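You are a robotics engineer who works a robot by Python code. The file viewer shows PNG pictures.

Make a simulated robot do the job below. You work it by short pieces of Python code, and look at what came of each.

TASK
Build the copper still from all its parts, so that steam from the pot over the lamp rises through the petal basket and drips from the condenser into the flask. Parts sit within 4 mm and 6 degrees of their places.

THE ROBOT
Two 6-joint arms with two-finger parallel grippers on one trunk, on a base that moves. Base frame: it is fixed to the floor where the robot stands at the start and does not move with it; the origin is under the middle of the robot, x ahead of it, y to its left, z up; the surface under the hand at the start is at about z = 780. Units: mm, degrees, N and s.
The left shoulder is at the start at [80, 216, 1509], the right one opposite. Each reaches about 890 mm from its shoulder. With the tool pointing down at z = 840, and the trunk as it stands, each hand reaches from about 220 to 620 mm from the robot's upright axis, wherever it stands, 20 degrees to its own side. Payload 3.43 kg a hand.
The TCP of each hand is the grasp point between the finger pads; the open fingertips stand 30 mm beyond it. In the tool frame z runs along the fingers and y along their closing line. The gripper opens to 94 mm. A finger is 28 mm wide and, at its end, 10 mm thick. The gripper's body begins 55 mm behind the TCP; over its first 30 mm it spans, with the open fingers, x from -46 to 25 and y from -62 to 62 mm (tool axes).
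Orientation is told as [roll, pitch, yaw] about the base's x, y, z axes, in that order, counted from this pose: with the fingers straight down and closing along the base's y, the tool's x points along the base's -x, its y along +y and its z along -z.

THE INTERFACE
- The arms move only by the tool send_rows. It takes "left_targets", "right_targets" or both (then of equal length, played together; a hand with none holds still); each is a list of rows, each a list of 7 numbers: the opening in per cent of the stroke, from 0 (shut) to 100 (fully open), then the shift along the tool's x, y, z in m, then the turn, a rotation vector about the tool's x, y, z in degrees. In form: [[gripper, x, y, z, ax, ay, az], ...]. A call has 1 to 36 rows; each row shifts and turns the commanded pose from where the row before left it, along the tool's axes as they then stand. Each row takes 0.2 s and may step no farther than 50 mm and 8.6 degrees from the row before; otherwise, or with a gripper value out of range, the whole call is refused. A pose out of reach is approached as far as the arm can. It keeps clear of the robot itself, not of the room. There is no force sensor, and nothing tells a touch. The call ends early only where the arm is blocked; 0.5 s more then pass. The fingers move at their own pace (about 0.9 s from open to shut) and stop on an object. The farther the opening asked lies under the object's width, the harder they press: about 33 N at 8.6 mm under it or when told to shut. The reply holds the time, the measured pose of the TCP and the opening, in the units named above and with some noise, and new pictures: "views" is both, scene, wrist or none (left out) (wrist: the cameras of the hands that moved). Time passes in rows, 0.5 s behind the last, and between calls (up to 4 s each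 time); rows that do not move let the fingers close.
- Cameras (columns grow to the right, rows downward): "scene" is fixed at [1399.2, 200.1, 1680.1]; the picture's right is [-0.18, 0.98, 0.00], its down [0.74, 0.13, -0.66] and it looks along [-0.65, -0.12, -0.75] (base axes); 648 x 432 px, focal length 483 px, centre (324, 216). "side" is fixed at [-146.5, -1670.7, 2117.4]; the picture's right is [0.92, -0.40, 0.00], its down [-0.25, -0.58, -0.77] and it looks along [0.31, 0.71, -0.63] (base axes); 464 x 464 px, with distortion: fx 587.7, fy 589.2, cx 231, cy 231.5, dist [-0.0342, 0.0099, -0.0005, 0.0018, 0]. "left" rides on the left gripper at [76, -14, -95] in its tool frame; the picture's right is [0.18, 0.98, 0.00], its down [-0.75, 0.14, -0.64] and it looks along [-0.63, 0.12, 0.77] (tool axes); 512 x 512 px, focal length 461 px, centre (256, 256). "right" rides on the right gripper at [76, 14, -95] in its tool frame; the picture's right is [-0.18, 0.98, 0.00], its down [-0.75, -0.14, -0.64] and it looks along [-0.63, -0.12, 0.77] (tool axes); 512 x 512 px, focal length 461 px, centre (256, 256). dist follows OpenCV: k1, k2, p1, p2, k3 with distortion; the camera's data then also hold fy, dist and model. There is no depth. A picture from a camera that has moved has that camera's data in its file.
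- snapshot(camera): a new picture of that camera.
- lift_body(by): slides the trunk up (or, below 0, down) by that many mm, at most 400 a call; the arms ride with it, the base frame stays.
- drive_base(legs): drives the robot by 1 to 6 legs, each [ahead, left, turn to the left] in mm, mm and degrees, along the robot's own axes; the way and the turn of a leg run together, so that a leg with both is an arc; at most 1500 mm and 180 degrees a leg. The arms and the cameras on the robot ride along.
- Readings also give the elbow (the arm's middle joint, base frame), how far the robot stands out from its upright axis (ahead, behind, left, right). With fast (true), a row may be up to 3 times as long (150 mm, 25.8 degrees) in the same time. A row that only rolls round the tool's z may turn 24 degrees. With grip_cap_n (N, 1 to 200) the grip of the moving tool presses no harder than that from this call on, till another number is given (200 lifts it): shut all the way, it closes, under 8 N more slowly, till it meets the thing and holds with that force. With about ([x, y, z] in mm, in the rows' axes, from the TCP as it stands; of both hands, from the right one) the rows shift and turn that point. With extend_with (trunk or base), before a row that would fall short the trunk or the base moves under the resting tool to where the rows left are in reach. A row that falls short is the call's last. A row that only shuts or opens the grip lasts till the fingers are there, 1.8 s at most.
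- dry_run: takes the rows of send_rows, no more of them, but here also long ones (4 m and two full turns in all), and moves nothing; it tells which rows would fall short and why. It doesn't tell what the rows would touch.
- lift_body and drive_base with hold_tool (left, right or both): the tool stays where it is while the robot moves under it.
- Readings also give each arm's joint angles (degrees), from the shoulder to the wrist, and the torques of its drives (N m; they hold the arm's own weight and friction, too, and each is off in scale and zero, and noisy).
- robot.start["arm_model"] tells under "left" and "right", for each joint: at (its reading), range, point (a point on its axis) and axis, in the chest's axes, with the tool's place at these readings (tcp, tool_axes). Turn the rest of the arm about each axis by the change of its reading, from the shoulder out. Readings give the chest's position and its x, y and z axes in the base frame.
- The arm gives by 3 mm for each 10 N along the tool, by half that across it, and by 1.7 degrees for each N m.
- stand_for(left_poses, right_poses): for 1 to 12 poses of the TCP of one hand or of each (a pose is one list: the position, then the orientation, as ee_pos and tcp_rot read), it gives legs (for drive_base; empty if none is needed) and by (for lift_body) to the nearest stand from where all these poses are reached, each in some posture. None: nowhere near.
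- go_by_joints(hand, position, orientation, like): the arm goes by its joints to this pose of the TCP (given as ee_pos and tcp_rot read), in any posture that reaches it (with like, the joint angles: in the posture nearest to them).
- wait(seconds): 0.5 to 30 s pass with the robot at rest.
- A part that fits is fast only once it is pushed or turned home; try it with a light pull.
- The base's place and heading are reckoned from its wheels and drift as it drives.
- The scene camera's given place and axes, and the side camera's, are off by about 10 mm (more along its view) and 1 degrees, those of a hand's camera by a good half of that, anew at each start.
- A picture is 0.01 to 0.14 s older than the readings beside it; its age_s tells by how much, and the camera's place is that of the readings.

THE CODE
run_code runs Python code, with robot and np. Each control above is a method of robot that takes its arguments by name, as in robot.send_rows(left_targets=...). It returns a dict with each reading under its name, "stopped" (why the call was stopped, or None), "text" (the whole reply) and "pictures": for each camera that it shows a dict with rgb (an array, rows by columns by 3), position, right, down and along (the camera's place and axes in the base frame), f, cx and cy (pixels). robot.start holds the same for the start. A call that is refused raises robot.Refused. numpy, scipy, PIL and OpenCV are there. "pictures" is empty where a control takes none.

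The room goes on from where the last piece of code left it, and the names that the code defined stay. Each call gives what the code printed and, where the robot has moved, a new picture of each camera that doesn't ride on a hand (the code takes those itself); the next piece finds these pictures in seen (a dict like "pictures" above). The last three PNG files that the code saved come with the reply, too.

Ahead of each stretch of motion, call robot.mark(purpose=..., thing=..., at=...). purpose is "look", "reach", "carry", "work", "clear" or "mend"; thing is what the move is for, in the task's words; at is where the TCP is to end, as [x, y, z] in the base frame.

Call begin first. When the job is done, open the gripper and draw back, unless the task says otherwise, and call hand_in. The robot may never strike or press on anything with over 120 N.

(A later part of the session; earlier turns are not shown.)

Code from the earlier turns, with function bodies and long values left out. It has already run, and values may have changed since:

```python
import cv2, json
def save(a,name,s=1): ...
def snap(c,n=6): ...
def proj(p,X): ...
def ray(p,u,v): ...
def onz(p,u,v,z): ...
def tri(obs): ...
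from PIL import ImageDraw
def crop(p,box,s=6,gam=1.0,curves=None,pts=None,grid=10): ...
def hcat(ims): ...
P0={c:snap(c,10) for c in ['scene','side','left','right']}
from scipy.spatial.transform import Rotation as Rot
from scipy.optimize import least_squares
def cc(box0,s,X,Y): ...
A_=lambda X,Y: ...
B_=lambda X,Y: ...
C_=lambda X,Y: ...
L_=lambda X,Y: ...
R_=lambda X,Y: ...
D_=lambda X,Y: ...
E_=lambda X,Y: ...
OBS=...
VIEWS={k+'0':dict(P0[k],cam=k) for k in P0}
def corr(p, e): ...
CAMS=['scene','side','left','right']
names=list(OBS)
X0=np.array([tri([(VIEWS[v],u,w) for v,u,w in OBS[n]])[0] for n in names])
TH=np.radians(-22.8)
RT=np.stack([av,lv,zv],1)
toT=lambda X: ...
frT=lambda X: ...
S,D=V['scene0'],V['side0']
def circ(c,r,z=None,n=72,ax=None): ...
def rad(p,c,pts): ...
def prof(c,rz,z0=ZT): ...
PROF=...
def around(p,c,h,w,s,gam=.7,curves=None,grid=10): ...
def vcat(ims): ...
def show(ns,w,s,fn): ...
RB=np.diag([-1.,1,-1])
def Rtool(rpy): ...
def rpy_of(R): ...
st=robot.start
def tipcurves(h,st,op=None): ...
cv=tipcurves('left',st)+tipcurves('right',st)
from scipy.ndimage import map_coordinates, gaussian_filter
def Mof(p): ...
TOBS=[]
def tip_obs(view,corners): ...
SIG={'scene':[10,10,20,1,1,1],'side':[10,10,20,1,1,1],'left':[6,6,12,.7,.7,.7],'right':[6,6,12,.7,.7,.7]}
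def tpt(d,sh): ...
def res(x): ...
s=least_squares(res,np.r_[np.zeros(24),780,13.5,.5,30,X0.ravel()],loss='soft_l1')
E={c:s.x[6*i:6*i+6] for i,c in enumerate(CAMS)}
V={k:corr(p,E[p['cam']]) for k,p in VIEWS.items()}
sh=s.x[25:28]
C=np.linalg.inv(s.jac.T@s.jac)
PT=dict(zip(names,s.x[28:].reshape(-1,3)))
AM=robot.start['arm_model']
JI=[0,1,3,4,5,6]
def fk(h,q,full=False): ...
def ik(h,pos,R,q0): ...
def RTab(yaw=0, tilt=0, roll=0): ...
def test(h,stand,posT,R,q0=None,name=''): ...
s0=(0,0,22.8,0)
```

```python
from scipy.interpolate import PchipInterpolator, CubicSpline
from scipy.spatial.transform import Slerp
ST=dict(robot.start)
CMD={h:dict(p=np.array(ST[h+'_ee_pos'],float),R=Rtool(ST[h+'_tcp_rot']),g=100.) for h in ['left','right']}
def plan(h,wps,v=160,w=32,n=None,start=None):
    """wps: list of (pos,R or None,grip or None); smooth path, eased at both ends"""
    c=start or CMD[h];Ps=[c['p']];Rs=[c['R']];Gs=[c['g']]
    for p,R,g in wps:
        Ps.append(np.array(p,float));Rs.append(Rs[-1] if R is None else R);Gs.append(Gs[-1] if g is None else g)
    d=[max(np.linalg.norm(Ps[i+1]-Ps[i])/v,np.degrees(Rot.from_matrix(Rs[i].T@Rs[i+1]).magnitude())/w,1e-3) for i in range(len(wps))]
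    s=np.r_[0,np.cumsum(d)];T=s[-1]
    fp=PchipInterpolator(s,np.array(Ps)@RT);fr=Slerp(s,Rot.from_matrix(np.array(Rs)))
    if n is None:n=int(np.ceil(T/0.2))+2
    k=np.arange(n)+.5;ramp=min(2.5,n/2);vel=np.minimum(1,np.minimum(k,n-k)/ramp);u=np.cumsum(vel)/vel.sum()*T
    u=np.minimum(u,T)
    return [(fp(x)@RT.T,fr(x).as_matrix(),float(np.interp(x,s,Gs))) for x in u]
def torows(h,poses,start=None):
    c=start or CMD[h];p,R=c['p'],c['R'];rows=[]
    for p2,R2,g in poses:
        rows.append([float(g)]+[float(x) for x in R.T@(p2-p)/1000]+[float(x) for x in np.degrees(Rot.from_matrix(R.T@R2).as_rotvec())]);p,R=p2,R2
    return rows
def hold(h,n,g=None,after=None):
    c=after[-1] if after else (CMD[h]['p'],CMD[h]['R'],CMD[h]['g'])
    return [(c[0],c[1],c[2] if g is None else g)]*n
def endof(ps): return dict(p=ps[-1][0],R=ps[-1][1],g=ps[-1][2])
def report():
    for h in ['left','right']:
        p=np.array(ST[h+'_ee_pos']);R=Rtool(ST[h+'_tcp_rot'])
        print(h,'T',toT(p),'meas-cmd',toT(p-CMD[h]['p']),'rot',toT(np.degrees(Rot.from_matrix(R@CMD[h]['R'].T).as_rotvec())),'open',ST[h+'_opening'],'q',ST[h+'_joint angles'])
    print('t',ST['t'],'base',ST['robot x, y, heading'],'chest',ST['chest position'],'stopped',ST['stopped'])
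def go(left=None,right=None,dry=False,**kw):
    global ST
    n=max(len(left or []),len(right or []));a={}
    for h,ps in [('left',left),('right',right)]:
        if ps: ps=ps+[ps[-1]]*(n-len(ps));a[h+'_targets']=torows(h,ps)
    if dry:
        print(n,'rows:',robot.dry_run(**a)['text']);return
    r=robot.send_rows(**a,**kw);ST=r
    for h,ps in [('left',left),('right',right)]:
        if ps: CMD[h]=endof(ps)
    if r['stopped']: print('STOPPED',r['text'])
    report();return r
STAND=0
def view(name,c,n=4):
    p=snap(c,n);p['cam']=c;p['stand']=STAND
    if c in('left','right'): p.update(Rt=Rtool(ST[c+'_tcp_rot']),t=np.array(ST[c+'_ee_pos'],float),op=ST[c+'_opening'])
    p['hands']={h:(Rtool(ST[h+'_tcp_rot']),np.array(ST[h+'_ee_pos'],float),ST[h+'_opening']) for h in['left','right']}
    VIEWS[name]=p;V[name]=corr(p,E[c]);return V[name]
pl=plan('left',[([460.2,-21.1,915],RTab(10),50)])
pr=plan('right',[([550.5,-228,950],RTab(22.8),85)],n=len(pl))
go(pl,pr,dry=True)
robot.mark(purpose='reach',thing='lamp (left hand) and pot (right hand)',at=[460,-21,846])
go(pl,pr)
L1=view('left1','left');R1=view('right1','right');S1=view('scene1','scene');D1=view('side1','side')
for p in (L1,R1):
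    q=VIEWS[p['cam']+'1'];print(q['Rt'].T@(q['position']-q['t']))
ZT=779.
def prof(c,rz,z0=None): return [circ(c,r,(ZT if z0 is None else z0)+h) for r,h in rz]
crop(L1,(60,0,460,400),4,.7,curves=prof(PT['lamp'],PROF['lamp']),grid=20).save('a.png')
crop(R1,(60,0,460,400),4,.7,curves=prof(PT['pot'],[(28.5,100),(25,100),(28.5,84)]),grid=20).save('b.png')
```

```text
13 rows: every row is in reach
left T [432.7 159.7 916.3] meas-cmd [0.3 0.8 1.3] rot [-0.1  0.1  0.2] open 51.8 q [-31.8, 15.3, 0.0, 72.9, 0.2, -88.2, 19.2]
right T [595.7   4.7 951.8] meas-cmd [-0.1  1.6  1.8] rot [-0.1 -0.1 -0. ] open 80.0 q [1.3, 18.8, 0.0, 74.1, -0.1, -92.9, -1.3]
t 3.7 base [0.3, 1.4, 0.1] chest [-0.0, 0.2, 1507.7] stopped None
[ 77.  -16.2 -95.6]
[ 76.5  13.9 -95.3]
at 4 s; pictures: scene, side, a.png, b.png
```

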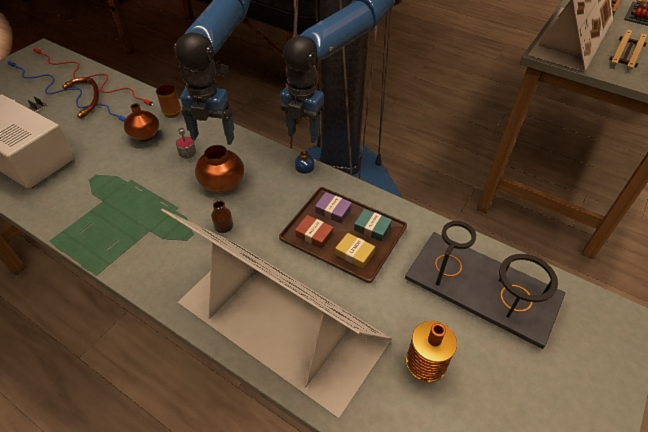

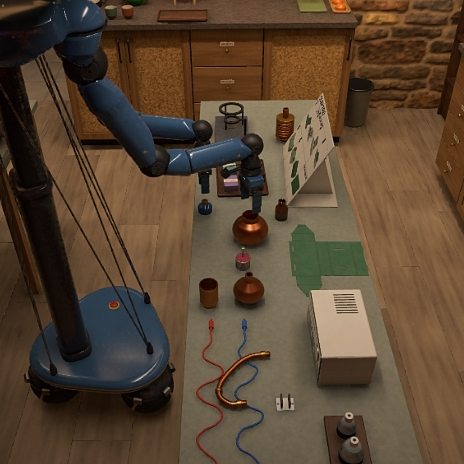

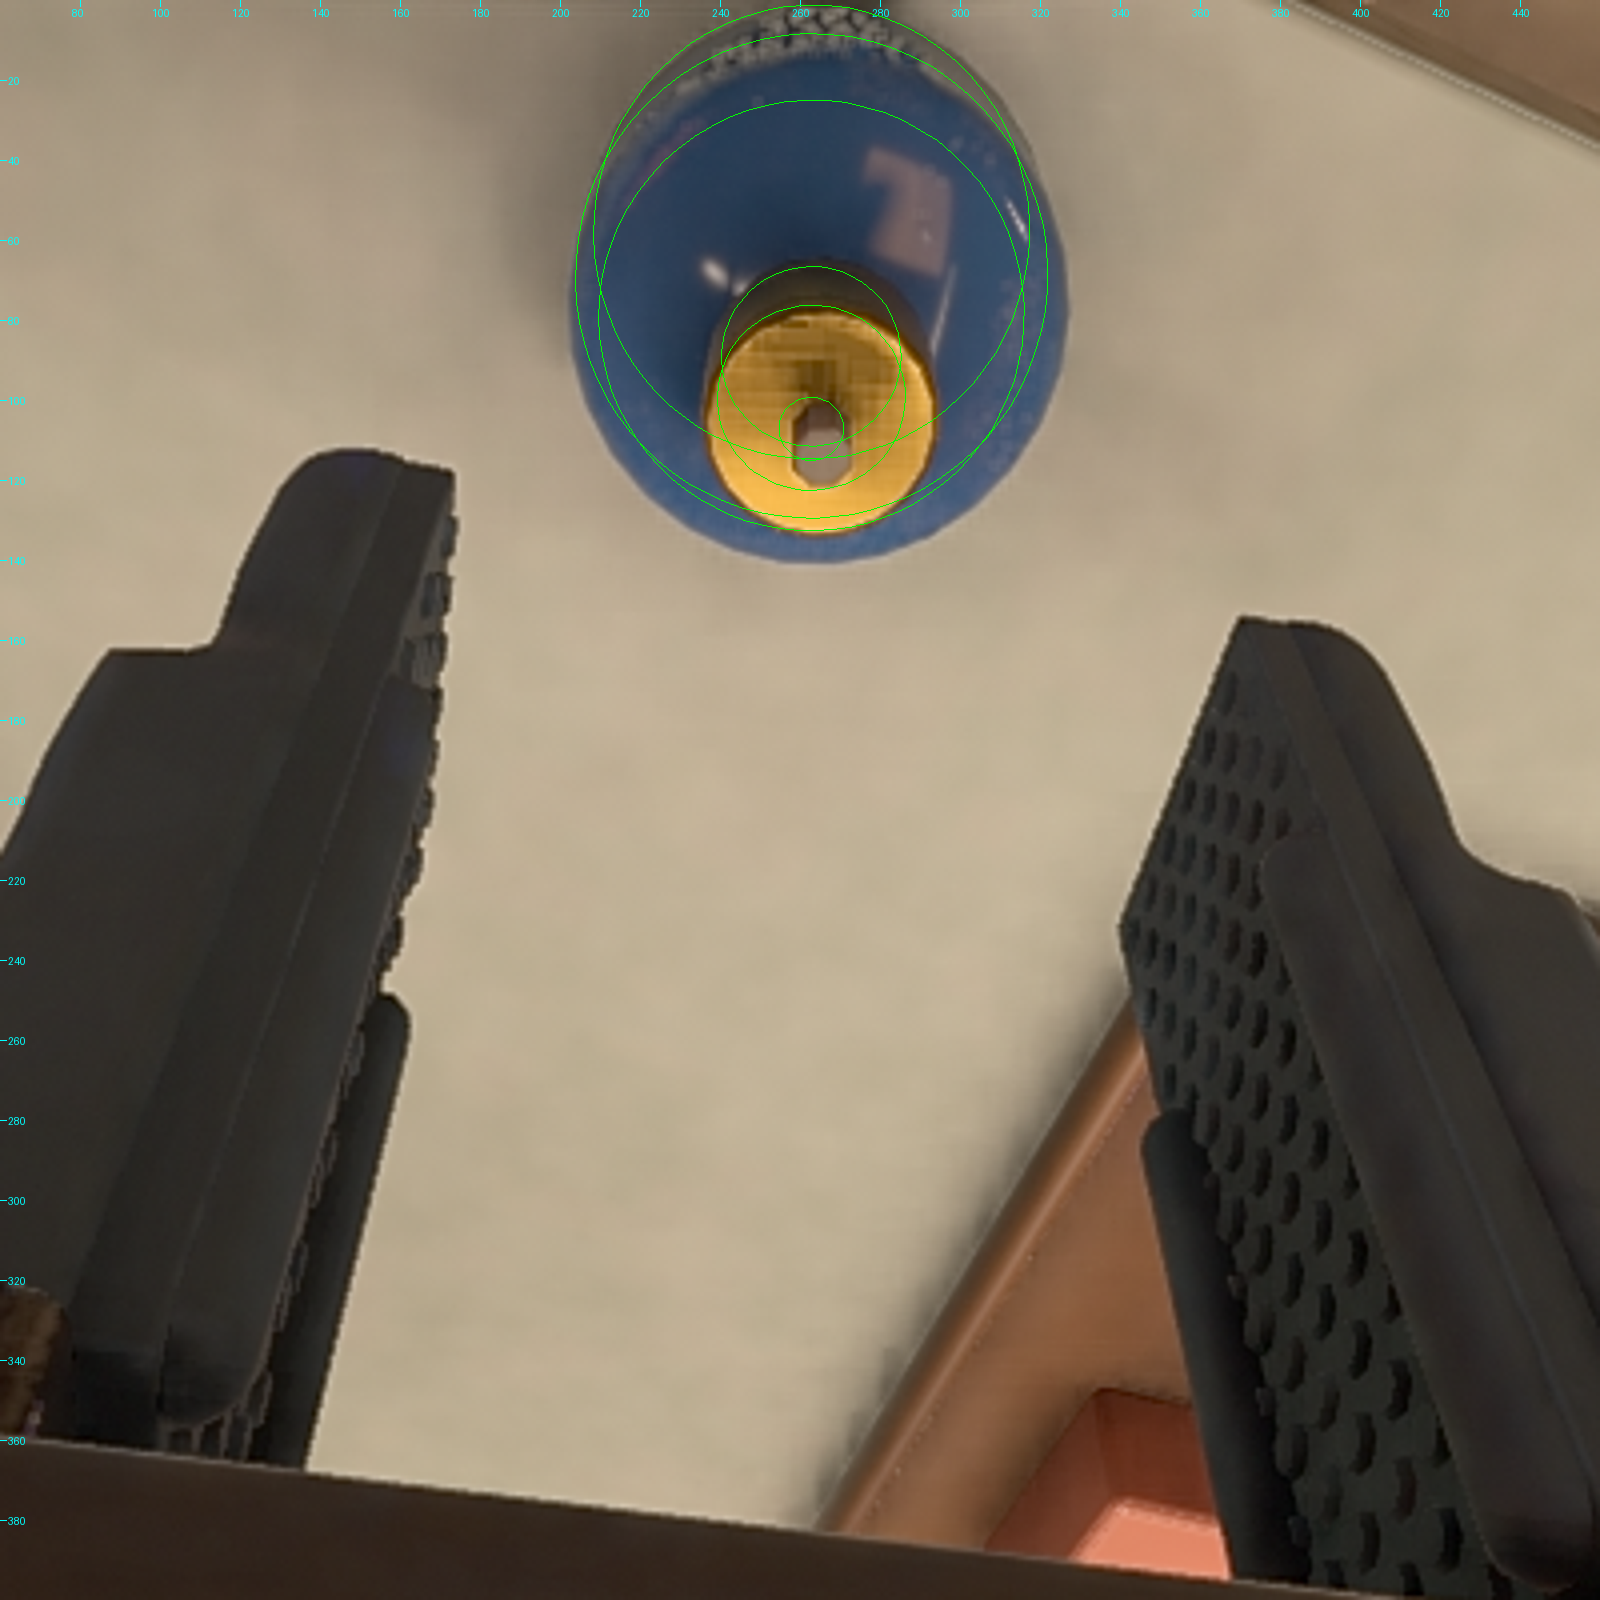

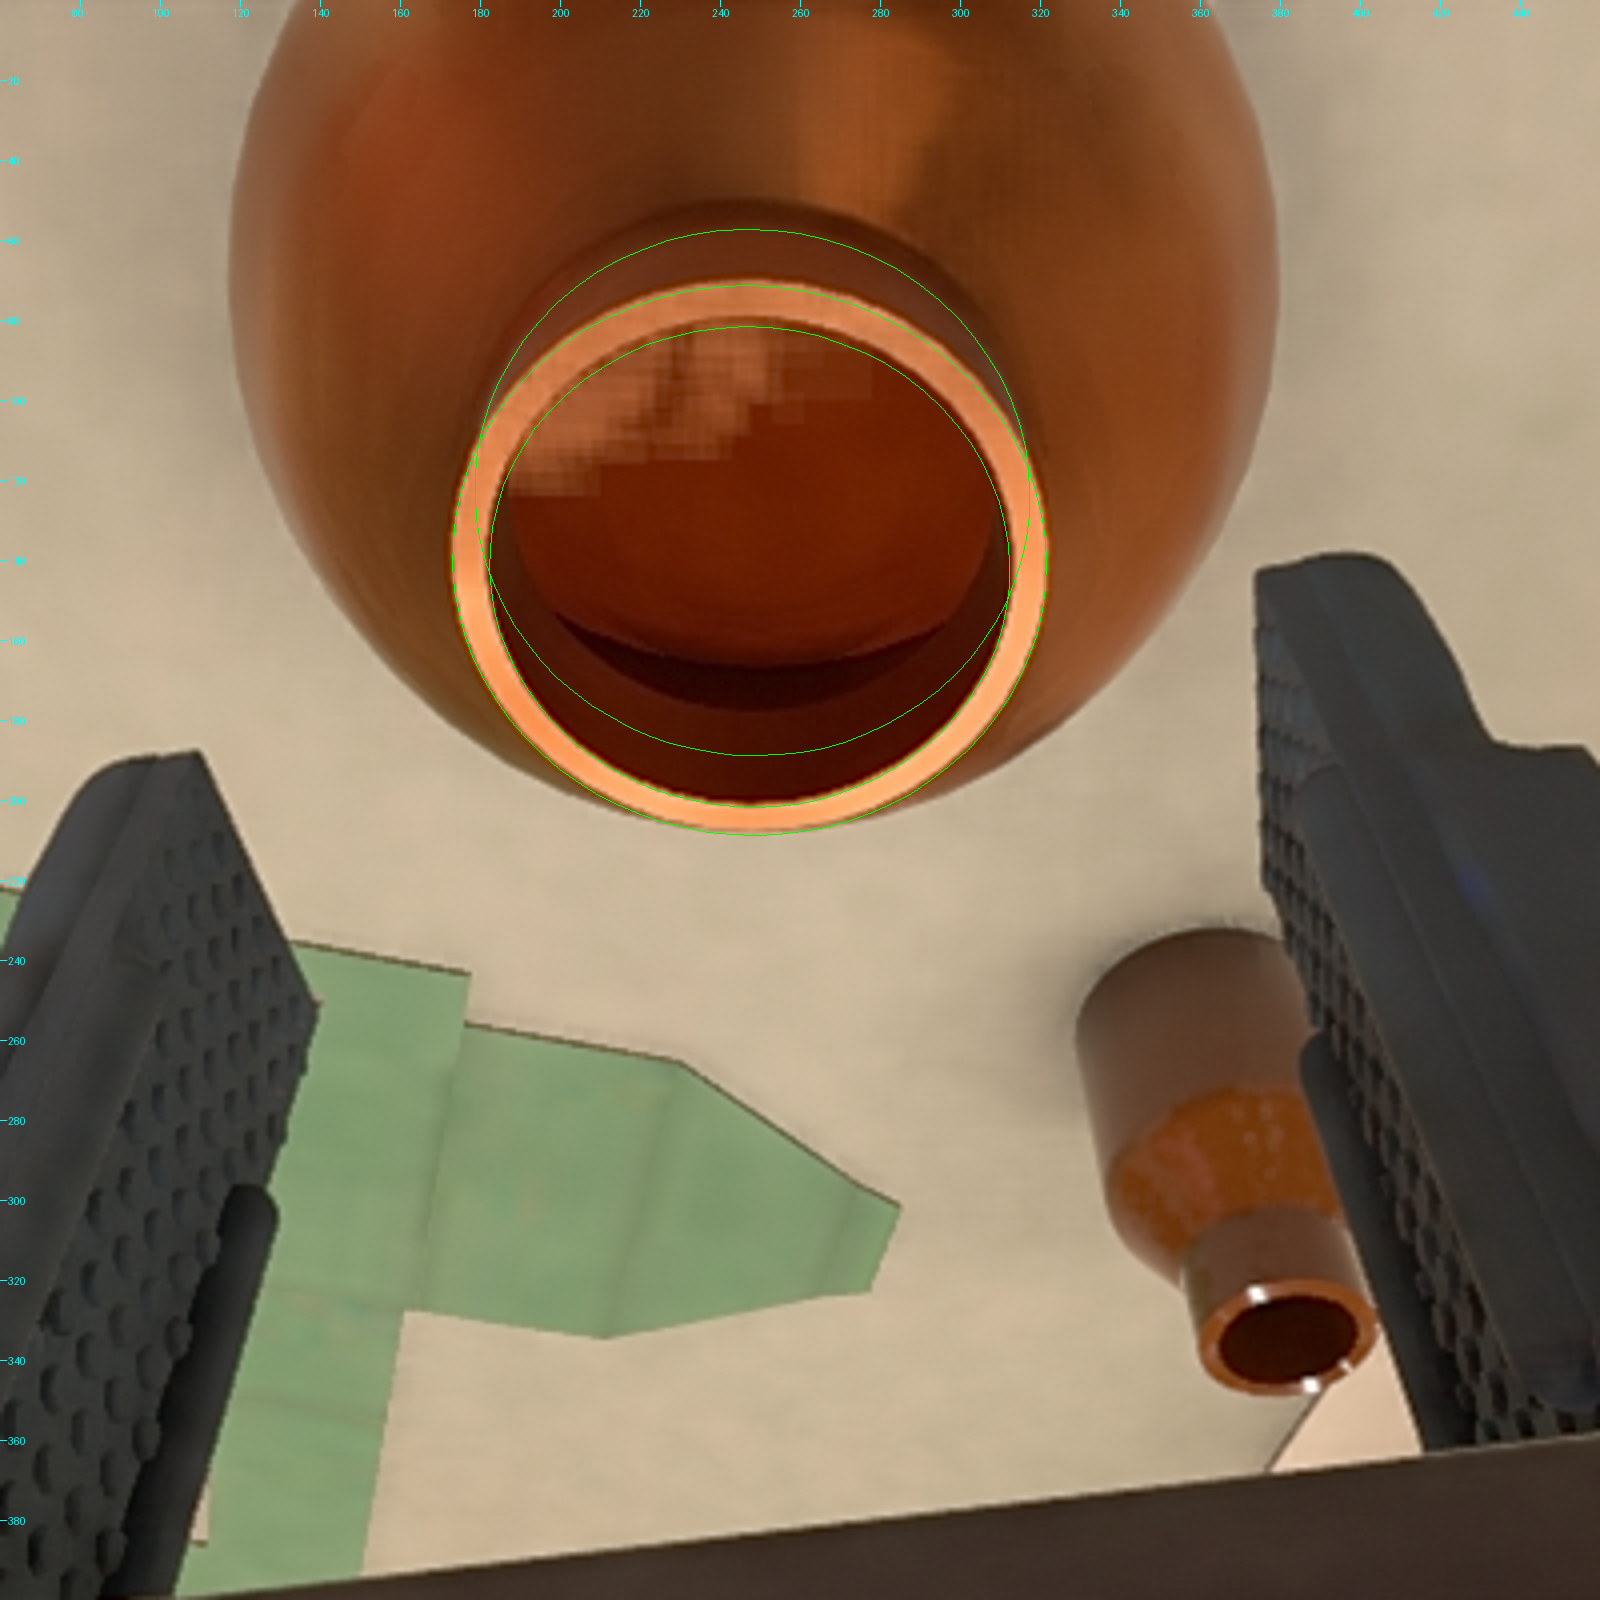

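```python
def nominal(h):
    sg=1 if h=='left' else -1
    return np.array([76.,-14*sg,-95])
for k in ['left0','left1','right0','right1']:
    q=VIEWS[k];print(k,np.round(q['Rt'].T@Mof(q),4).ravel().tolist())
print(robot.dry_run(left_targets=[[50,0,0,0,0,0,0]]).keys())
def onplane(p,uv,z):
    uv=np.atleast_2d(uv);x=(uv[:,0]-p['cx'])/p['f'];y=(uv[:,1]-p['cy'])/p.get('fy',p['f'])
    if 'dist' in p:
        xy=cv2.undistortPoints(np.stack([x,y],1)[:,None,:].astype(float),np.eye(3),np.array(p['dist']))[:,0];x,y=xy.T
    d=p['along']+np.outer(x,p['right'])+np.outer(y,p['down'])
    return p['position']+d*((z-p['position'][2])/d[:,2])[:,None]
def edges(p,c,r,w=3.,arcs=None,n=72,sign=0,minG=4,blur=.6,ax=None):
    """edge points near a projected circle; arcs in degrees in the picture, 0 = right, 90 = down"""
    C=circ(c,r,n=n,ax=ax)[:-1];uv=proj(p,C);uo=proj(p,np.array(c)+(C-np.array(c))*(1+.5/r));cu=proj(p,c)[0]
    tg=np.roll(uv,-1,0)-np.roll(uv,1,0);nm=np.stack([tg[:,1],-tg[:,0]],1);nm/=np.linalg.norm(nm,axis=1)[:,None]
    nm*=np.sign(np.sum(nm*(uv-cu),1))[:,None];sc=np.abs(np.sum((uo-uv)*nm,1))/.5
    key='_g%.1f'%blur
    if key not in p:p[key]=np.stack([gaussian_filter(p['rgb'][:,:,i].astype(float),blur) for i in range(3)])
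    im=p[key];ts=np.arange(-w-.5,w+.51,.125);out=[]
    for q,m,s_ in zip(uv,nm,sc):
        a=np.degrees(np.arctan2(*(q-cu)[::-1]))%360
        if arcs and not any((a-a0)%360<=(a1-a0) for a0,a1 in arcs):continue
        P_=q+np.outer(ts,m)
        if P_.min()<1 or P_[:,0].max()>im.shape[2]-1 or P_[:,1].max()>im.shape[1]-1:continue
        v=np.stack([map_coordinates(im[i],[P_[:,1]-.5,P_[:,0]-.5],order=1) for i in range(3)],1)
        g=v[8:]-v[:-8];G=np.linalg.norm(g,axis=1) if sign==0 else sign*g.sum(1)/1.73
        i=np.argmax(G)
        if G[i]<minG or i==0 or i==len(G)-1:continue
        j=np.arange(max(0,i-5),min(len(G),i+6));ww=np.clip(G[j]-.75*G[i],0,None)
        t=np.sum(ts[4:-4][j]*ww)/ww.sum();out.append(np.r_[q+t*m,s_])
    return np.array(out).reshape(-1,3)
def fitc(obs,c,r,z=None,rr=None):
    """obs: list of (view, edge points); horizontal circle"""
    def f(x):
        zz=x[2] if z is None else z;r_=x[3] if rr is None else rr
        return np.concatenate([(np.linalg.norm(onplane(p,e[:,:2],zz)[:,:2]-x[:2],axis=1)-r_)*e[:,2] for p,e in obs]+[[(x[2]-c[2])*1e-3,(x[3]-r)*1e-3]])
    s=least_squares(f,np.r_[c,r],loss='soft_l1',f_scale=.4);x=s.x.copy()
    if z is not None:x[2]=z
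    if rr is not None:x[3]=rr
    return x,round(float(np.median(np.abs(s.fun))),2)
def dots(im,box,s,e,col=(255,255,0)):
    d=ImageDraw.Draw(im)
    for u,v in e[:,:2]:
        x,y=(u-box[0])*s,(v-box[1])*s;d.ellipse([x-1.5,y-1.5,x+1.5,y+1.5],fill=col)
    return im
R0,L0,S,D=V['right0'],V['left0'],V['scene0'],V['side0']
CE={}  # circle name -> {view: edge points}
CI={}  # circle name -> x,y,z,r
def grab(name,c,r,views,it=2,**kw):
    x=np.r_[c,r];z=kw.pop('z',None);rr=kw.pop('rr',None)
    for i in range(it):
        es={v:edges(V[v],x[:3],x[3],**{**kw,**o}) for v,o in views.items()}
        x,m=fitc([(V[v],e) for v,e in es.items() if len(e)],x[:3],x[3],z,rr)
    CE.setdefault(name,{}).update(es);CI[name]=x
    print(name,toT(x[:3]),'r %.2f'%x[3],'res',m,{v:len(e) for v,e in es.items()});return x
grab('potO',[550.5,-228,879],28.5,{'right0':dict(sign=-1,arcs=[(150,440)]),'right1':dict(sign=-1,arcs=[(125,415)])})
grab('potI',[550.5,-228,879],25,{'right0':dict(sign=1),'right1':dict(sign=1)})
grab('flaskI',PT['flask'],10,{'right0':dict(sign=1),'right1':dict(sign=1)})
F_=lambda X,Y:('left1',)+cc((60,0),4,X,Y)
G_=lambda X,Y:('right1',)+cc((60,0),4,X,Y)
tip_obs('left1',{(1,-1):F_(455,470)[1:],(1,1):F_(1241,616)[1:],(-1,1):F_(1118,928)[1:]})
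tip_obs('right1',{(1,-1):G_(200,750)[1:],(-1,-1):G_(319,1005)[1:],(1,1):G_(1254,570)[1:],(-1,1):G_(1261,885)[1:]})
OBS['net1'].append(G_(471,973));OBS['net3'].append(G_(901,1206));OBS['net4'].append(G_(870,1292));OBS['net5'].append(G_(607,1339));OBS['net6'].append(G_(404,1310))
OBS['lamp'].append(F_(822,457))
OBS['pot']=OBS['pot'][:2];OBS['flask']=OBS['flask'][:2]
print(tri([(V[v],u,w) for v,u,w in OBS['lamp']]))
for z in [824,827,830]:
    c=onz(L1,265.5,106,z);grab('lampN',c,11,{'left1':dict(sign=-1)},z=z)
```

```text
left0 [0.1857, -0.7535, -0.6307, 0.9826, 0.1422, 0.1194, -0.0003, -0.6419, 0.7668]
left1 [0.1846, -0.7526, -0.6321, 0.9828, 0.1421, 0.1177, 0.0012, -0.643, 0.7659]
right0 [-0.1848, -0.7552, -0.629, 0.9828, -0.1424, -0.1177, -0.0007, -0.6399, 0.7685]
right1 [-0.1838, -0.755, -0.6294, 0.983, -0.1415, -0.1173, -0.0005, -0.6402, 0.7682]
dict_keys(['stopped', 'text', 'every row is in reach', 'pictures'])
potO [595.7   3.3 877.3] r 28.83 res 0.59 {'right0': 59, 'right1': 59}
potI [596.6   3.4 877.2] r 25.50 res 0.88 {'right0': 72, 'right1': 53}
flaskI [721.  115.7 849.3] r 12.09 res 0.92 {'right0': 50, 'right1': 66}
(array([461.7, -20.8, 833.5]), [array([-0.2,  0.5]), array([-0.1, -0.5]), array([-1.7, -3.5])])
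lampN [435.6 161.1 824. ] r 10.99 res 0.13 {'left1': 72}
lampN [434.5 160.7 827. ] r 10.80 res 0.13 {'left1': 72}
lampN [433.4 160.2 830. ] r 10.62 res 0.13 {'left1': 72}
at 4 s; pictures: scene, side
```

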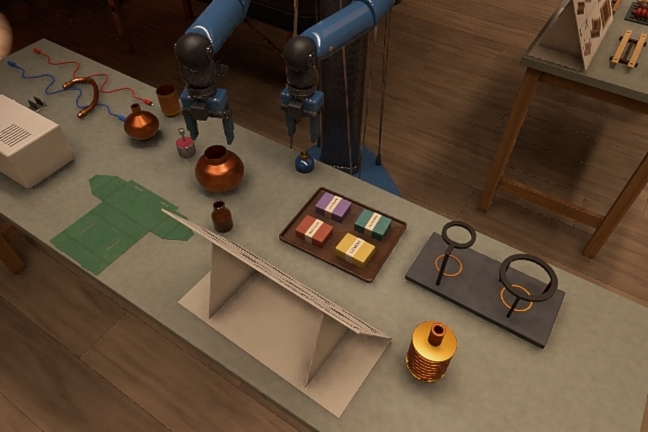

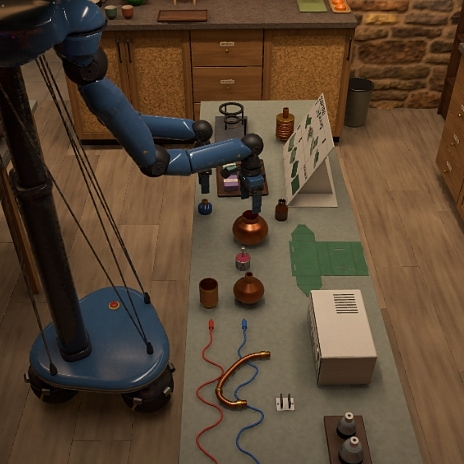

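```python
from scipy.sparse import lil_matrix
GM={}
for h in ['left','right']:
    GM[h]=(Rot.from_matrix([VIEWS[h+k]['Rt'].T@Mof(VIEWS[h+k]) for k in '01']).mean().as_matrix(),nominal(h))
for k in ['scene0','side0','left0','right0']:
    VIEWS[k]['stand']=0;VIEWS[k]['hands']={h:(VIEWS[h+'0']['Rt'],VIEWS[h+'0']['t'],VIEWS[h+'0']['op']) for h in ['left','right']}
def toolnom(p):
    Rm,tm=GM[p['cam']];Rc=Mof(p)@Rm.T;tc=p['position']-Rc@tm
    return Rot.from_matrix([Rc,p['Rt']]).mean().as_matrix(),(tc+p['t'])/2
def rv(e): return Rot.from_rotvec(np.radians(e)).as_matrix()
def drift(d,pivot):
    # d: dx,dy,dz,rx,ry,rz ; reckoned -> true
    R=rv(d[3:]);return R,pivot+d[:3]-R@pivot
PIV={0:np.zeros(3)};DR={0:np.zeros(6)};DV={}
def mount(h,e):
    Rm,tm=GM[h];return Rm@rv(e[3:]),tm+Rm@e[:3]
def mkview(p,e,dv=np.zeros(6),dr=None):
    if p['cam'] in('scene','side'): return corr(p,e)
    if 'nom' not in p:p['nom']=toolnom(p)
    R,t=p['nom'];R=rv(dv[3:])@R;t=t+dv[:3]
    Rd,td=drift(DR[p['stand']] if dr is None else dr,PIV[p['stand']]);R=Rd@R;t=Rd@t+td
    Rm,tm=mount(p['cam'],e);M=R@Rm;q=dict(p);q['position']=t+R@tm;q['right'],q['down'],q['along']=M.T;q['TR'],q['Tt']=R,t
    return q
TIP=[];FOBS=[]
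for v,Rt,t,d,u,w,sg in TOBS:
    if d[0]=='corner':TIP.append((v,d[1],d[2],u,w))
    else:FOBS.append((v,'left0' if np.allclose(t,VIEWS['left0']['t']) else 'right0',d[1],u,w))
CONS=[]   # extra constraints: (keys, function(values)->residuals)
for a,b in [('pl1','pl2'),('pl1','pl3'),('pl1','pl4'),('sw1','le2'),('sw1','red1'),('sw1','pur1')]:
    CONS.append(([('P',a),('P',b)],lambda A,B:[(A[2]-B[2])/.7]))
for n in OBS:
    if n.startswith('net'):CONS.append(([('P',n),('zt',)],lambda A,z:[(A[2]-z[0]-.5)/.5]))
def same(a,b,dim=3,sg=.15): CONS.append(([a,b],lambda A,B:(A[:dim]-B[:dim])/sg))
same(('C','potO'),('C','potI'));same(('C','potO'),('P','pot'),sg=.5);same(('C','flaskI'),('P','flask'),sg=.5);same(('C','lampN'),('P','lamp'),2,.3)
CONS.append(([('C','lampN')],lambda A:[(A[2]-827)/4]))
def BA(verbose=True,iters=8):
    global ZT,sh
    X={('E',c):E[c].copy() for c in CAMS};X[('zt',)]=np.array([ZT]);X[('sh',)]=np.array(sh)
    used={v for o in OBS.values() for v,_,_ in o}|{v for o in CE.values() for v in o}|{f[1] for f in FOBS}
    for v in used:
        if VIEWS[v]['cam'] in('left','right'):X[('V',v)]=DV.get(v,np.zeros(6)).copy()
    for k in DR:X[('D',k)]=DR[k].copy()
    for n in OBS:X[('P',n)]=PT[n].copy() if n in PT else tri([(V[v],u,w) for v,u,w in OBS[n]])[0]
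    for n in CE:X[('C',n)]=CI[n].copy()
    B=[]
    def vk(v):
        p=VIEWS[v];return [('E',p['cam'])]+([('V',v),('D',p['stand'])] if p['cam'] in('left','right') else [])
    cache={}
    def mv(v,a):
        key=(v,)+tuple(x.tobytes() for x in a)
        if key not in cache:cache[key]=mkview(VIEWS[v],*a)
        return cache[key]
    for n,o in OBS.items():
        for v,u,w in o:B.append((n+':'+v,[('P',n)]+vk(v),lambda P,*a,v=v,u=u,w=w:(proj(mv(v,a),P)[0]-[u,w])/.5,1))
    for n,o in CE.items():
        for v,e in o.items():
            if len(e):B.append((n+':'+v,[('C',n)]+vk(v),lambda c,*a,v=v,e=e:(np.linalg.norm(onplane(mv(v,a),e[:,:2],c[2])[:,:2]-c[:2],axis=1)-c[3])*e[:,2]/.35,min(1,(16/len(e))**.5)))
    def tipres(e,s_,v,sx,sy,u,w):
        p=VIEWS[v];Rm,tm=mount(p['cam'],e);d=Rm.T@(np.array([sx*s_[0],sy*(p['op']/2+s_[1]),s_[2]])-tm)
        return (np.array([p['cx'],p['cy']])+p['f']*d[:2]/d[2]-[u,w])/1.2
    for t_ in TIP:B.append(('tip:'+t_[0],[('E',VIEWS[t_[0]]['cam']),('sh',)],lambda e,s_,t_=t_:tipres(e,s_,*t_),1))
    def fres(e,*a,f=None):
        q=mv(f[1],a);return (proj(mv(f[0],(e,)),q['TR']@f[2]+q['Tt'])[0]-f[3:5])/.7
    for f in FOBS:B.append(('f:'+f[0],vk(f[0])+vk(f[1]),lambda e,*a,f=f:fres(e,*a,f=f),1))
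    for k in X:
        if k[0]=='E':B.append((None,[k],lambda e,k=k:e/SIG[k[1]],0))
        if k[0]=='V':B.append((None,[k],lambda e:e/[.7,.7,.7,.07,.07,.07],0))
        if k[0]=='D':B.append((None,[k],lambda e,k=k:e/([.01]*3+[.001]*3 if k[1]==0 else [20,20,.5,.05,.05,1.5]),0))
    B.append((None,[('zt',)],lambda z:(z-780)/4,0));B.append((None,[('sh',)],lambda s_:(s_-[13.5,.5,30])/[1,1.5,.7],0))
    for ks,f in CONS:
        if all(k in X for k in ks):B.append((None,ks,f,0))
    off={};n=0
    for k in X:off[k]=n;n+=len(X[k])
    for it in range(iters):
        H=np.eye(n)*1e-6;g=np.zeros(n);rep=[];cache.clear()
        for nm,ks,f,wt in B:
            a=[X[k] for k in ks];r=np.atleast_1d(np.array(f(*a),float));J=[];idx=[]
            for i,k in enumerate(ks):
                for j in range(len(a[i])):
                    b=list(a);b[i]=a[i].copy();b[i][j]+=1e-3;J.append((np.array(f(*b))-r)/1e-3);idx.append(off[k]+j)
            J=np.array(J).reshape(len(idx),-1).T;W=np.ones(len(r)) if wt==0 else wt**2/(1+(r/2)**2)
            np.add.at(H,np.ix_(idx,idx),J.T@(J*W[:,None]));np.add.at(g,idx,J.T@(W*r))
            if nm:rep.append((nm,float(np.median(np.abs(r)))))
        dx=-np.linalg.solve(H,g)
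        for k in X:X[k]=X[k]+dx[off[k]:off[k]+len(X[k])]
        if np.abs(dx).max()<.03:break
    sd=np.sqrt(np.diag(np.linalg.inv(H)));global SD;SD={k:sd[off[k]:off[k]+len(X[k])] for k in X}
    for k,x in X.items():
        if k[0]=='E':E[k[1]]=x
        if k[0]=='V':DV[k[1]]=x
        if k[0]=='D':DR[k[1]]=x
        if k[0]=='P':PT[k[1]]=x
        if k[0]=='C':CI[k[1]]=x
    ZT=X[('zt',)][0];sh=X[('sh',)]
    for v,p in VIEWS.items():V[v]=mkview(p,E[p['cam']],DV.get(v,np.zeros(6)))
    if verbose:
        for c in CAMS:print(c,np.round(E[c],2).tolist(),np.round(SD[('E',c)],2).tolist())
        print('zt',round(ZT,1),'tip',sh,'drift',{k:np.round(d,2).tolist() for k,d in DR.items() if k},'it',it)
        print('large',[(a,round(b,1)) for a,b in rep if b>1.5])
def pc(*ns):
    for n in ns:
        if n in CI:print(n,toT(CI[n][:3]),'r %.2f'%CI[n][3],'sd',SD.get(('C',n)))
        else:print(n,toT(PT[n]),'sd',SD.get(('P',n)))
def view(name,c,n=4):
    p=snap(c,n);p['cam']=c;p['stand']=STAND
    if c in('left','right'): p.update(Rt=Rtool(ST[c+'_tcp_rot']),t=np.array(ST[c+'_ee_pos'],float),op=ST[c+'_opening'],cmd=dict(CMD[c]))
    VIEWS[name]=p;V[name]=mkview(p,E[c]);return V[name]
import time;t0=time.time();BA();print(time.time()-t0);pc('potO','potI','flaskI','lampN','lamp','ringB','ringS','mF','pl1');print(DV)
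L1,R1=V['left1'],V['right1']
hcat([crop(L1,(190,0,340,150),6,.6,curves=[circ(CI['lampN'][:3],CI['lampN'][3],z) for z in (CI['lampN'][2],CI['lampN'][2]-12)]+prof(CI['lampN'],[(26,0),(26,20)])),crop(R1,(160,30,340,220),5,.6,curves=[circ(CI['potO'][:3],CI['potO'][3],CI['potO'][2]-d) for d in (0,18)])]).save('a.png')
```

```text
scene [0.35, 1.05, -8.97, -0.23, 0.16, -0.08] [4.34, 5.61, 3.39, 0.29, 0.21, 0.13]
side [4.38, 1.76, 8.3, 0.14, -0.06, 0.36] [7.08, 6.33, 8.75, 0.17, 0.2, 0.22]
left [-2.01, 0.7, 14.56, 0.09, -0.15, -0.46] [0.54, 0.82, 1.07, 0.26, 0.2, 0.16]
right [3.0, -3.42, -1.89, 0.17, 0.12, -0.11] [0.56, 0.7, 1.17, 0.2, 0.2, 0.15]
zt 781.1 tip [13.6  0.6 30.1] drift {} it 7
large []
0.6839771270751953
potO [596.4   4.6 880.1] r 28.88 sd [0.8 0.6 1.1 0.2]
potI [596.4   4.6 880.1] r 25.63 sd [0.8 0.6 1.1 0.2]
flaskI [714.9 114.  858.5] r 11.91 sd [1.2 0.8 1.2 0.1]
lampN [433.9 159.6 828.6] r 10.71 sd [1.  0.7 1.7 0.1]
lamp [433.8 159.7 835.8] sd [0.9 0.7 1.5]
ringB [541.2 777.9 884.9] sd [2.3 2.1 2.7]
ringS [539.2 622.9 913.3] sd [1.5 1.2 1.4]
mF [539.4 622.6 802.4] sd [1.6 1.4 1.9]
pl1 [465.9 554.9 799.7] sd [1.3 1.2 1.8]
{'right0': array([-0.2,  0.1,  0.1, -0. ,  0. ,  0. ]), 'right1': array([ 0.2, -0. , -0.2,  0. , -0. , -0. ]), 'left0': array([ 0., -0.,  0.,  0., -0., -0.]), 'left1': array([-0.1, -0. , -0.1,  0. ,  0. , -0. ])}
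at 4 s; pictures: a.png
```

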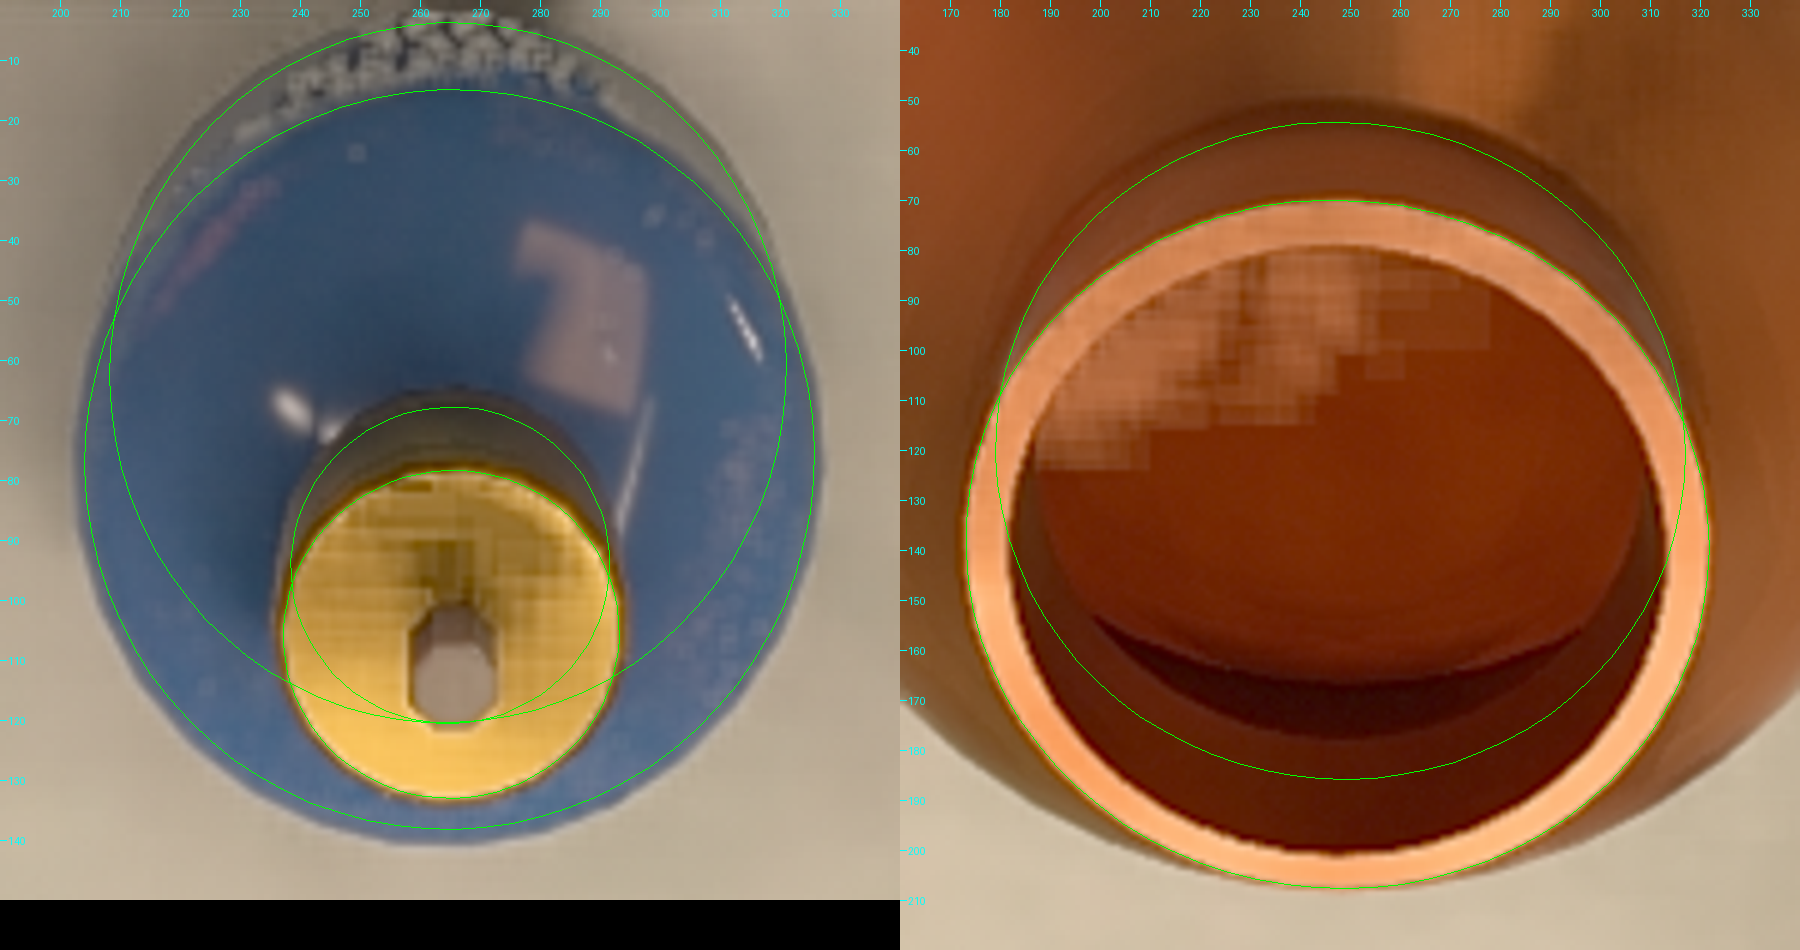

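```python
def anchor(h,v):
    p=V[v];Rd,td=drift(DR[p['stand']],PIV[p['stand']]);t=Rd.T@(p['Tt']-td)
    print(h,'offset',toT(t-CMD[h]['p']));CMD[h]['p']=t
anchor('left','left1');anchor('right','right1')
gl=np.r_[CI['lampN'][:2],847.5];gr=np.r_[CI['potO'][:2],896.]
pl=plan('left',[(gl,None,40)],v=80);pr=plan('right',[(gr,None,76)],n=len(pl))
pl+=hold('left',4,0,pl);pr+=hold('right',4,0,pr)
go(pl,pr)
L2=view('left2','left');R2=view('right2','right');S2=view('scene2','scene')
hcat([crop(L2,(0,0,512,512),1.7,.6,grid=50),crop(R2,(0,0,512,512),1.7,.6,grid=50)]).save('a.png')
crop(S2,(170,80,350,210),8,.6).save('b.png')
```

```text
left offset [-0.  -0.5  1.6]
right offset [-0.1  1.5  1.8]
left T [434.8 159.4 847.4] meas-cmd [ 0.9 -0.2 -0.1] rot [ 0.1 -0.3  0.3] open 21.8 q [-31.7, 19.4, 0.0, 53.8, -0.1, -73.0, 19.2]
right T [596.2   4.3 894.4] meas-cmd [-0.2 -0.3 -1.6] rot [-0.2  0.2  0. ] open 58.3 q [1.4, 20.8, 0.0, 61.0, -0.1, -82.0, -1.3]
t 7.2 base [0.3, 1.4, 0.1] chest [0.3, 0.1, 1507.7] stopped None
at 7 s; pictures: scene, side, a.png, b.png
```

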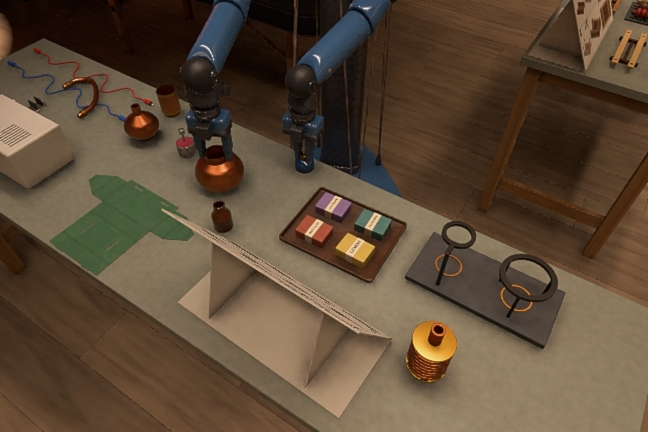

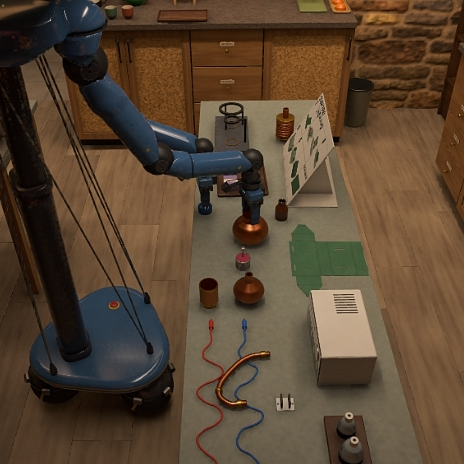

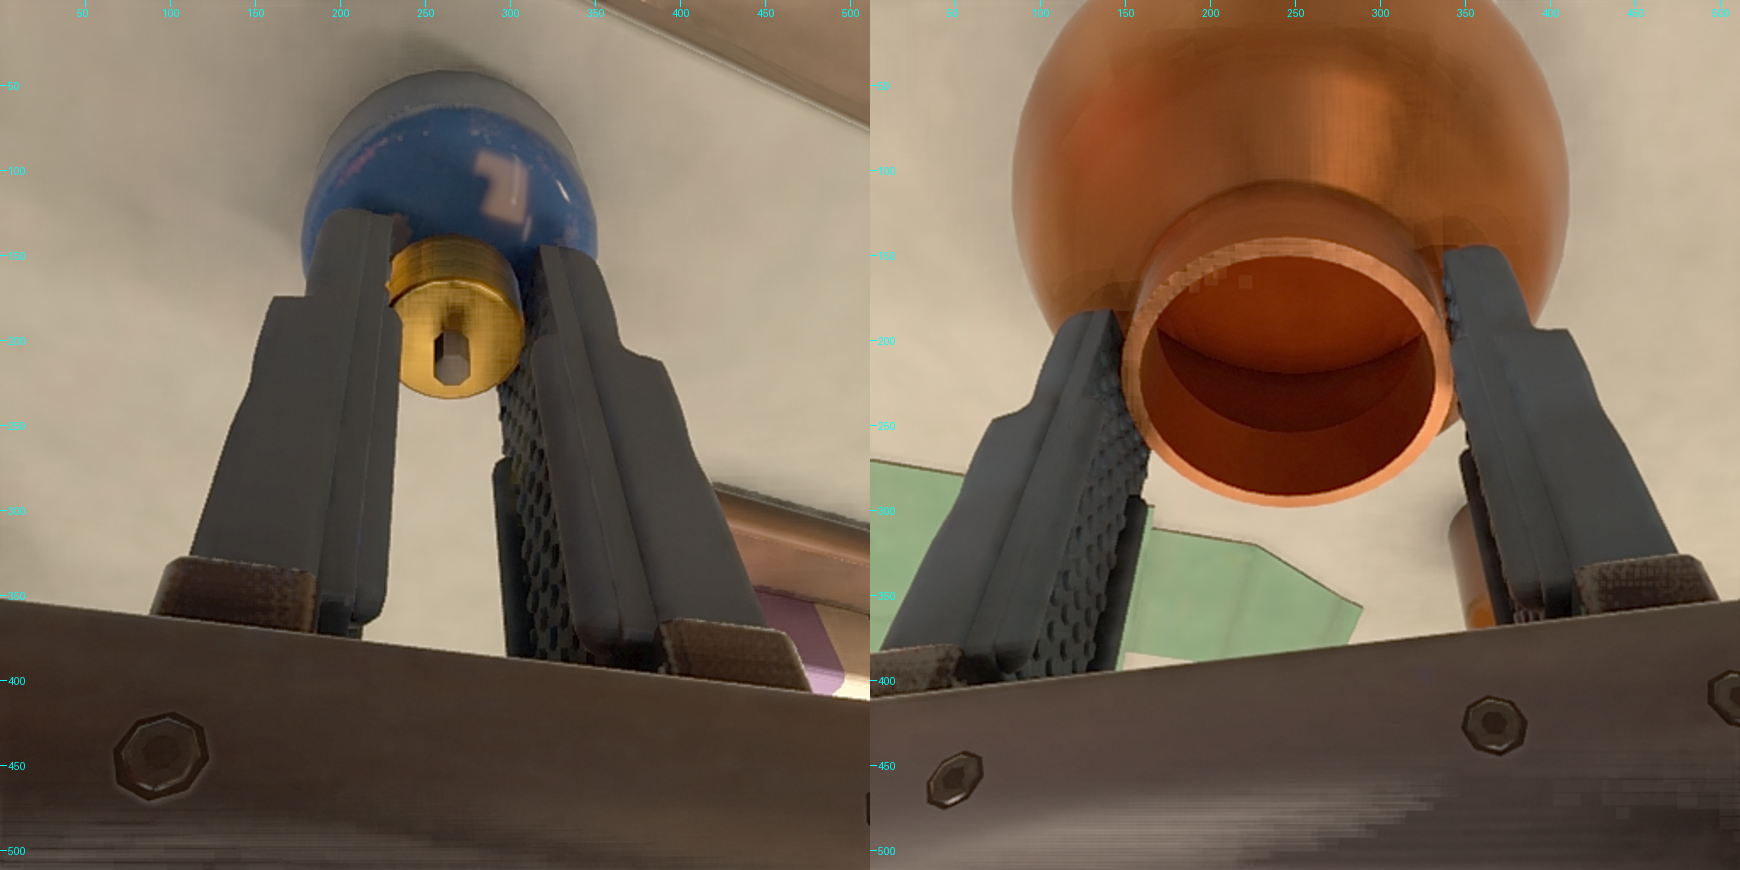

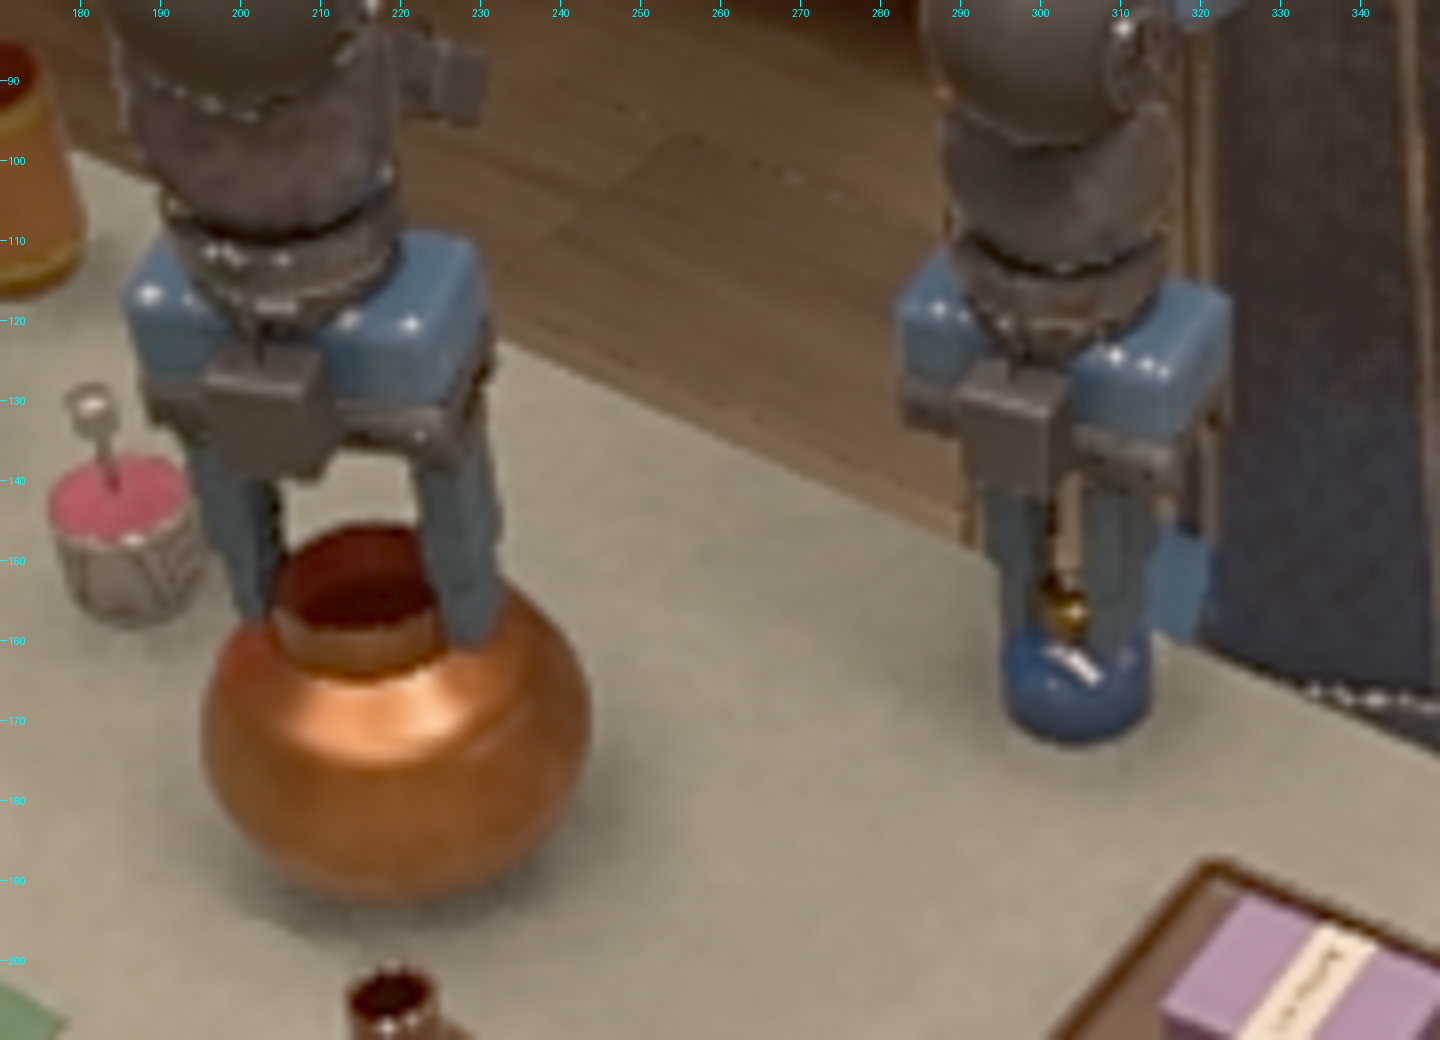

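```python
c=CI['potO'].copy();xo=grab('potO2',c[:3],c[3],{'right2':dict(sign=0,w=3,arcs=[(20,160),(220,320)])},rr=c[3]);xi=grab('potI2',c[:3],25.63,{'right2':dict(sign=1)},rr=25.63)
xl=grab('lampN2',CI['lampN'][:3],11,{'left2':dict(sign=0,w=5,arcs=[(50,130),(230,330)])})
for k in ['potO2','potI2','lampN2']:CE.pop(k)
for v,x in [('right2',xi),('left2',xl)]:print(v,'in hand',V[v]['TR'].T@(x[:3]-V[v]['Tt']))
pl=plan('left',[(CMD['left']['p']+[0,0,45],None,0),([450,95,1000],RTab(22.8),0)],v=140)
pr=plan('right',[(CMD['right']['p']+[0,0,50],None,0),([505,-190,1052],None,0)],n=len(pl))
go(pl,pr,dry=True)
robot.mark(purpose='carry',thing='lamp and pot to the stand',at=[float(x) for x in frT([541,778,866])])
go(pl,pr)
L3=view('left3','left');R3=view('right3','right')
hcat([crop(L3,(0,0,512,512),1.5,.6,grid=50),crop(R3,(0,0,512,512),1.5,.6,grid=50)]).save('a.png')
def basepose(s=None):
    x,y,h=(s or ST)['robot x, y, heading'];return np.array([x,y,0.]),h
def chest(s=None):
    s=s or ST;return np.array(s['chest position'],float),np.array(s['chest axes'],float).T
def drive_to(a,l,hd=0,**kw):
    global ST,STAND
    c0,Rc0=chest();h0=np.degrees(np.arctan2(Rc0[1,0],Rc0[0,0]))
    Rd,td=drift(DR[STAND],PIV[STAND]);tgt=Rd.T@(frT([a,l,0])-td)
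    th=np.radians(np.degrees(TH)+hd-DR[STAND][5]-h0);Dv=(Rc0.T@(tgt-c0))[:2]
    Vm=np.eye(2) if abs(th)<1e-4 else np.array([[np.sin(th),-(1-np.cos(th))],[1-np.cos(th),np.sin(th)]])/th
    u=np.linalg.solve(Vm,Dv);leg=[float(u[0]),float(u[1]),float(np.degrees(th))];print('leg',np.array(leg))
    ST=robot.drive_base(legs=[leg],**kw);c1,Rc1=chest()
    if ST['stopped']:print(ST['text'])
    for h in CMD:
        CMD[h]['p']=c1+Rc1@Rc0.T@(CMD[h]['p']-c0);CMD[h]['R']=Rot.from_matrix(Rc1@Rc0.T@CMD[h]['R']).as_matrix()
    old=STAND;STAND=max(DR)+1;PIV[STAND]=np.r_[c1[:2],900.];DR[STAND]=DR[old].copy()
    report();print('T',toT(c1),'hd',np.degrees(np.arctan2(Rc1[1,0],Rc1[0,0])-TH))
```

```text
potO2 [597.    4.7 878.8] r 28.88 res 0.15 {'right2': 44}
potI2 [596.3   4.5 879.6] r 25.63 res 0.16 {'right2': 72}
lampN2 [371.2 133.3 931. ] r 0.00 res 0.0 {'left2': 32}
right2 in hand [-0.1  0.1 15.9]
left2 in hand [ 65.9 -14.1 -84.3]
10 rows: every row is in reach
left T [380.  262.5 999.4] meas-cmd [ 2.   0.5 -0.6] rot [ 0.   0.  -0.2] open 21.8 q [-18.1, 6.1, 0.0, 100.2, 0.0, -106.2, 17.8]
right T [ 540.1   18.4 1052.8] meas-cmd [ 0.9 -2.1  0.8] rot [-0.1  0.3  0.1] open 58.3 q [-3.3, 13.4, 0.0, 100.2, -0.1, -113.8, 3.3]
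t 9.7 base [0.3, 1.4, 0.1] chest [1.2, -0.1, 1508.8] stopped None
at 10 s; pictures: scene, side, a.png
```

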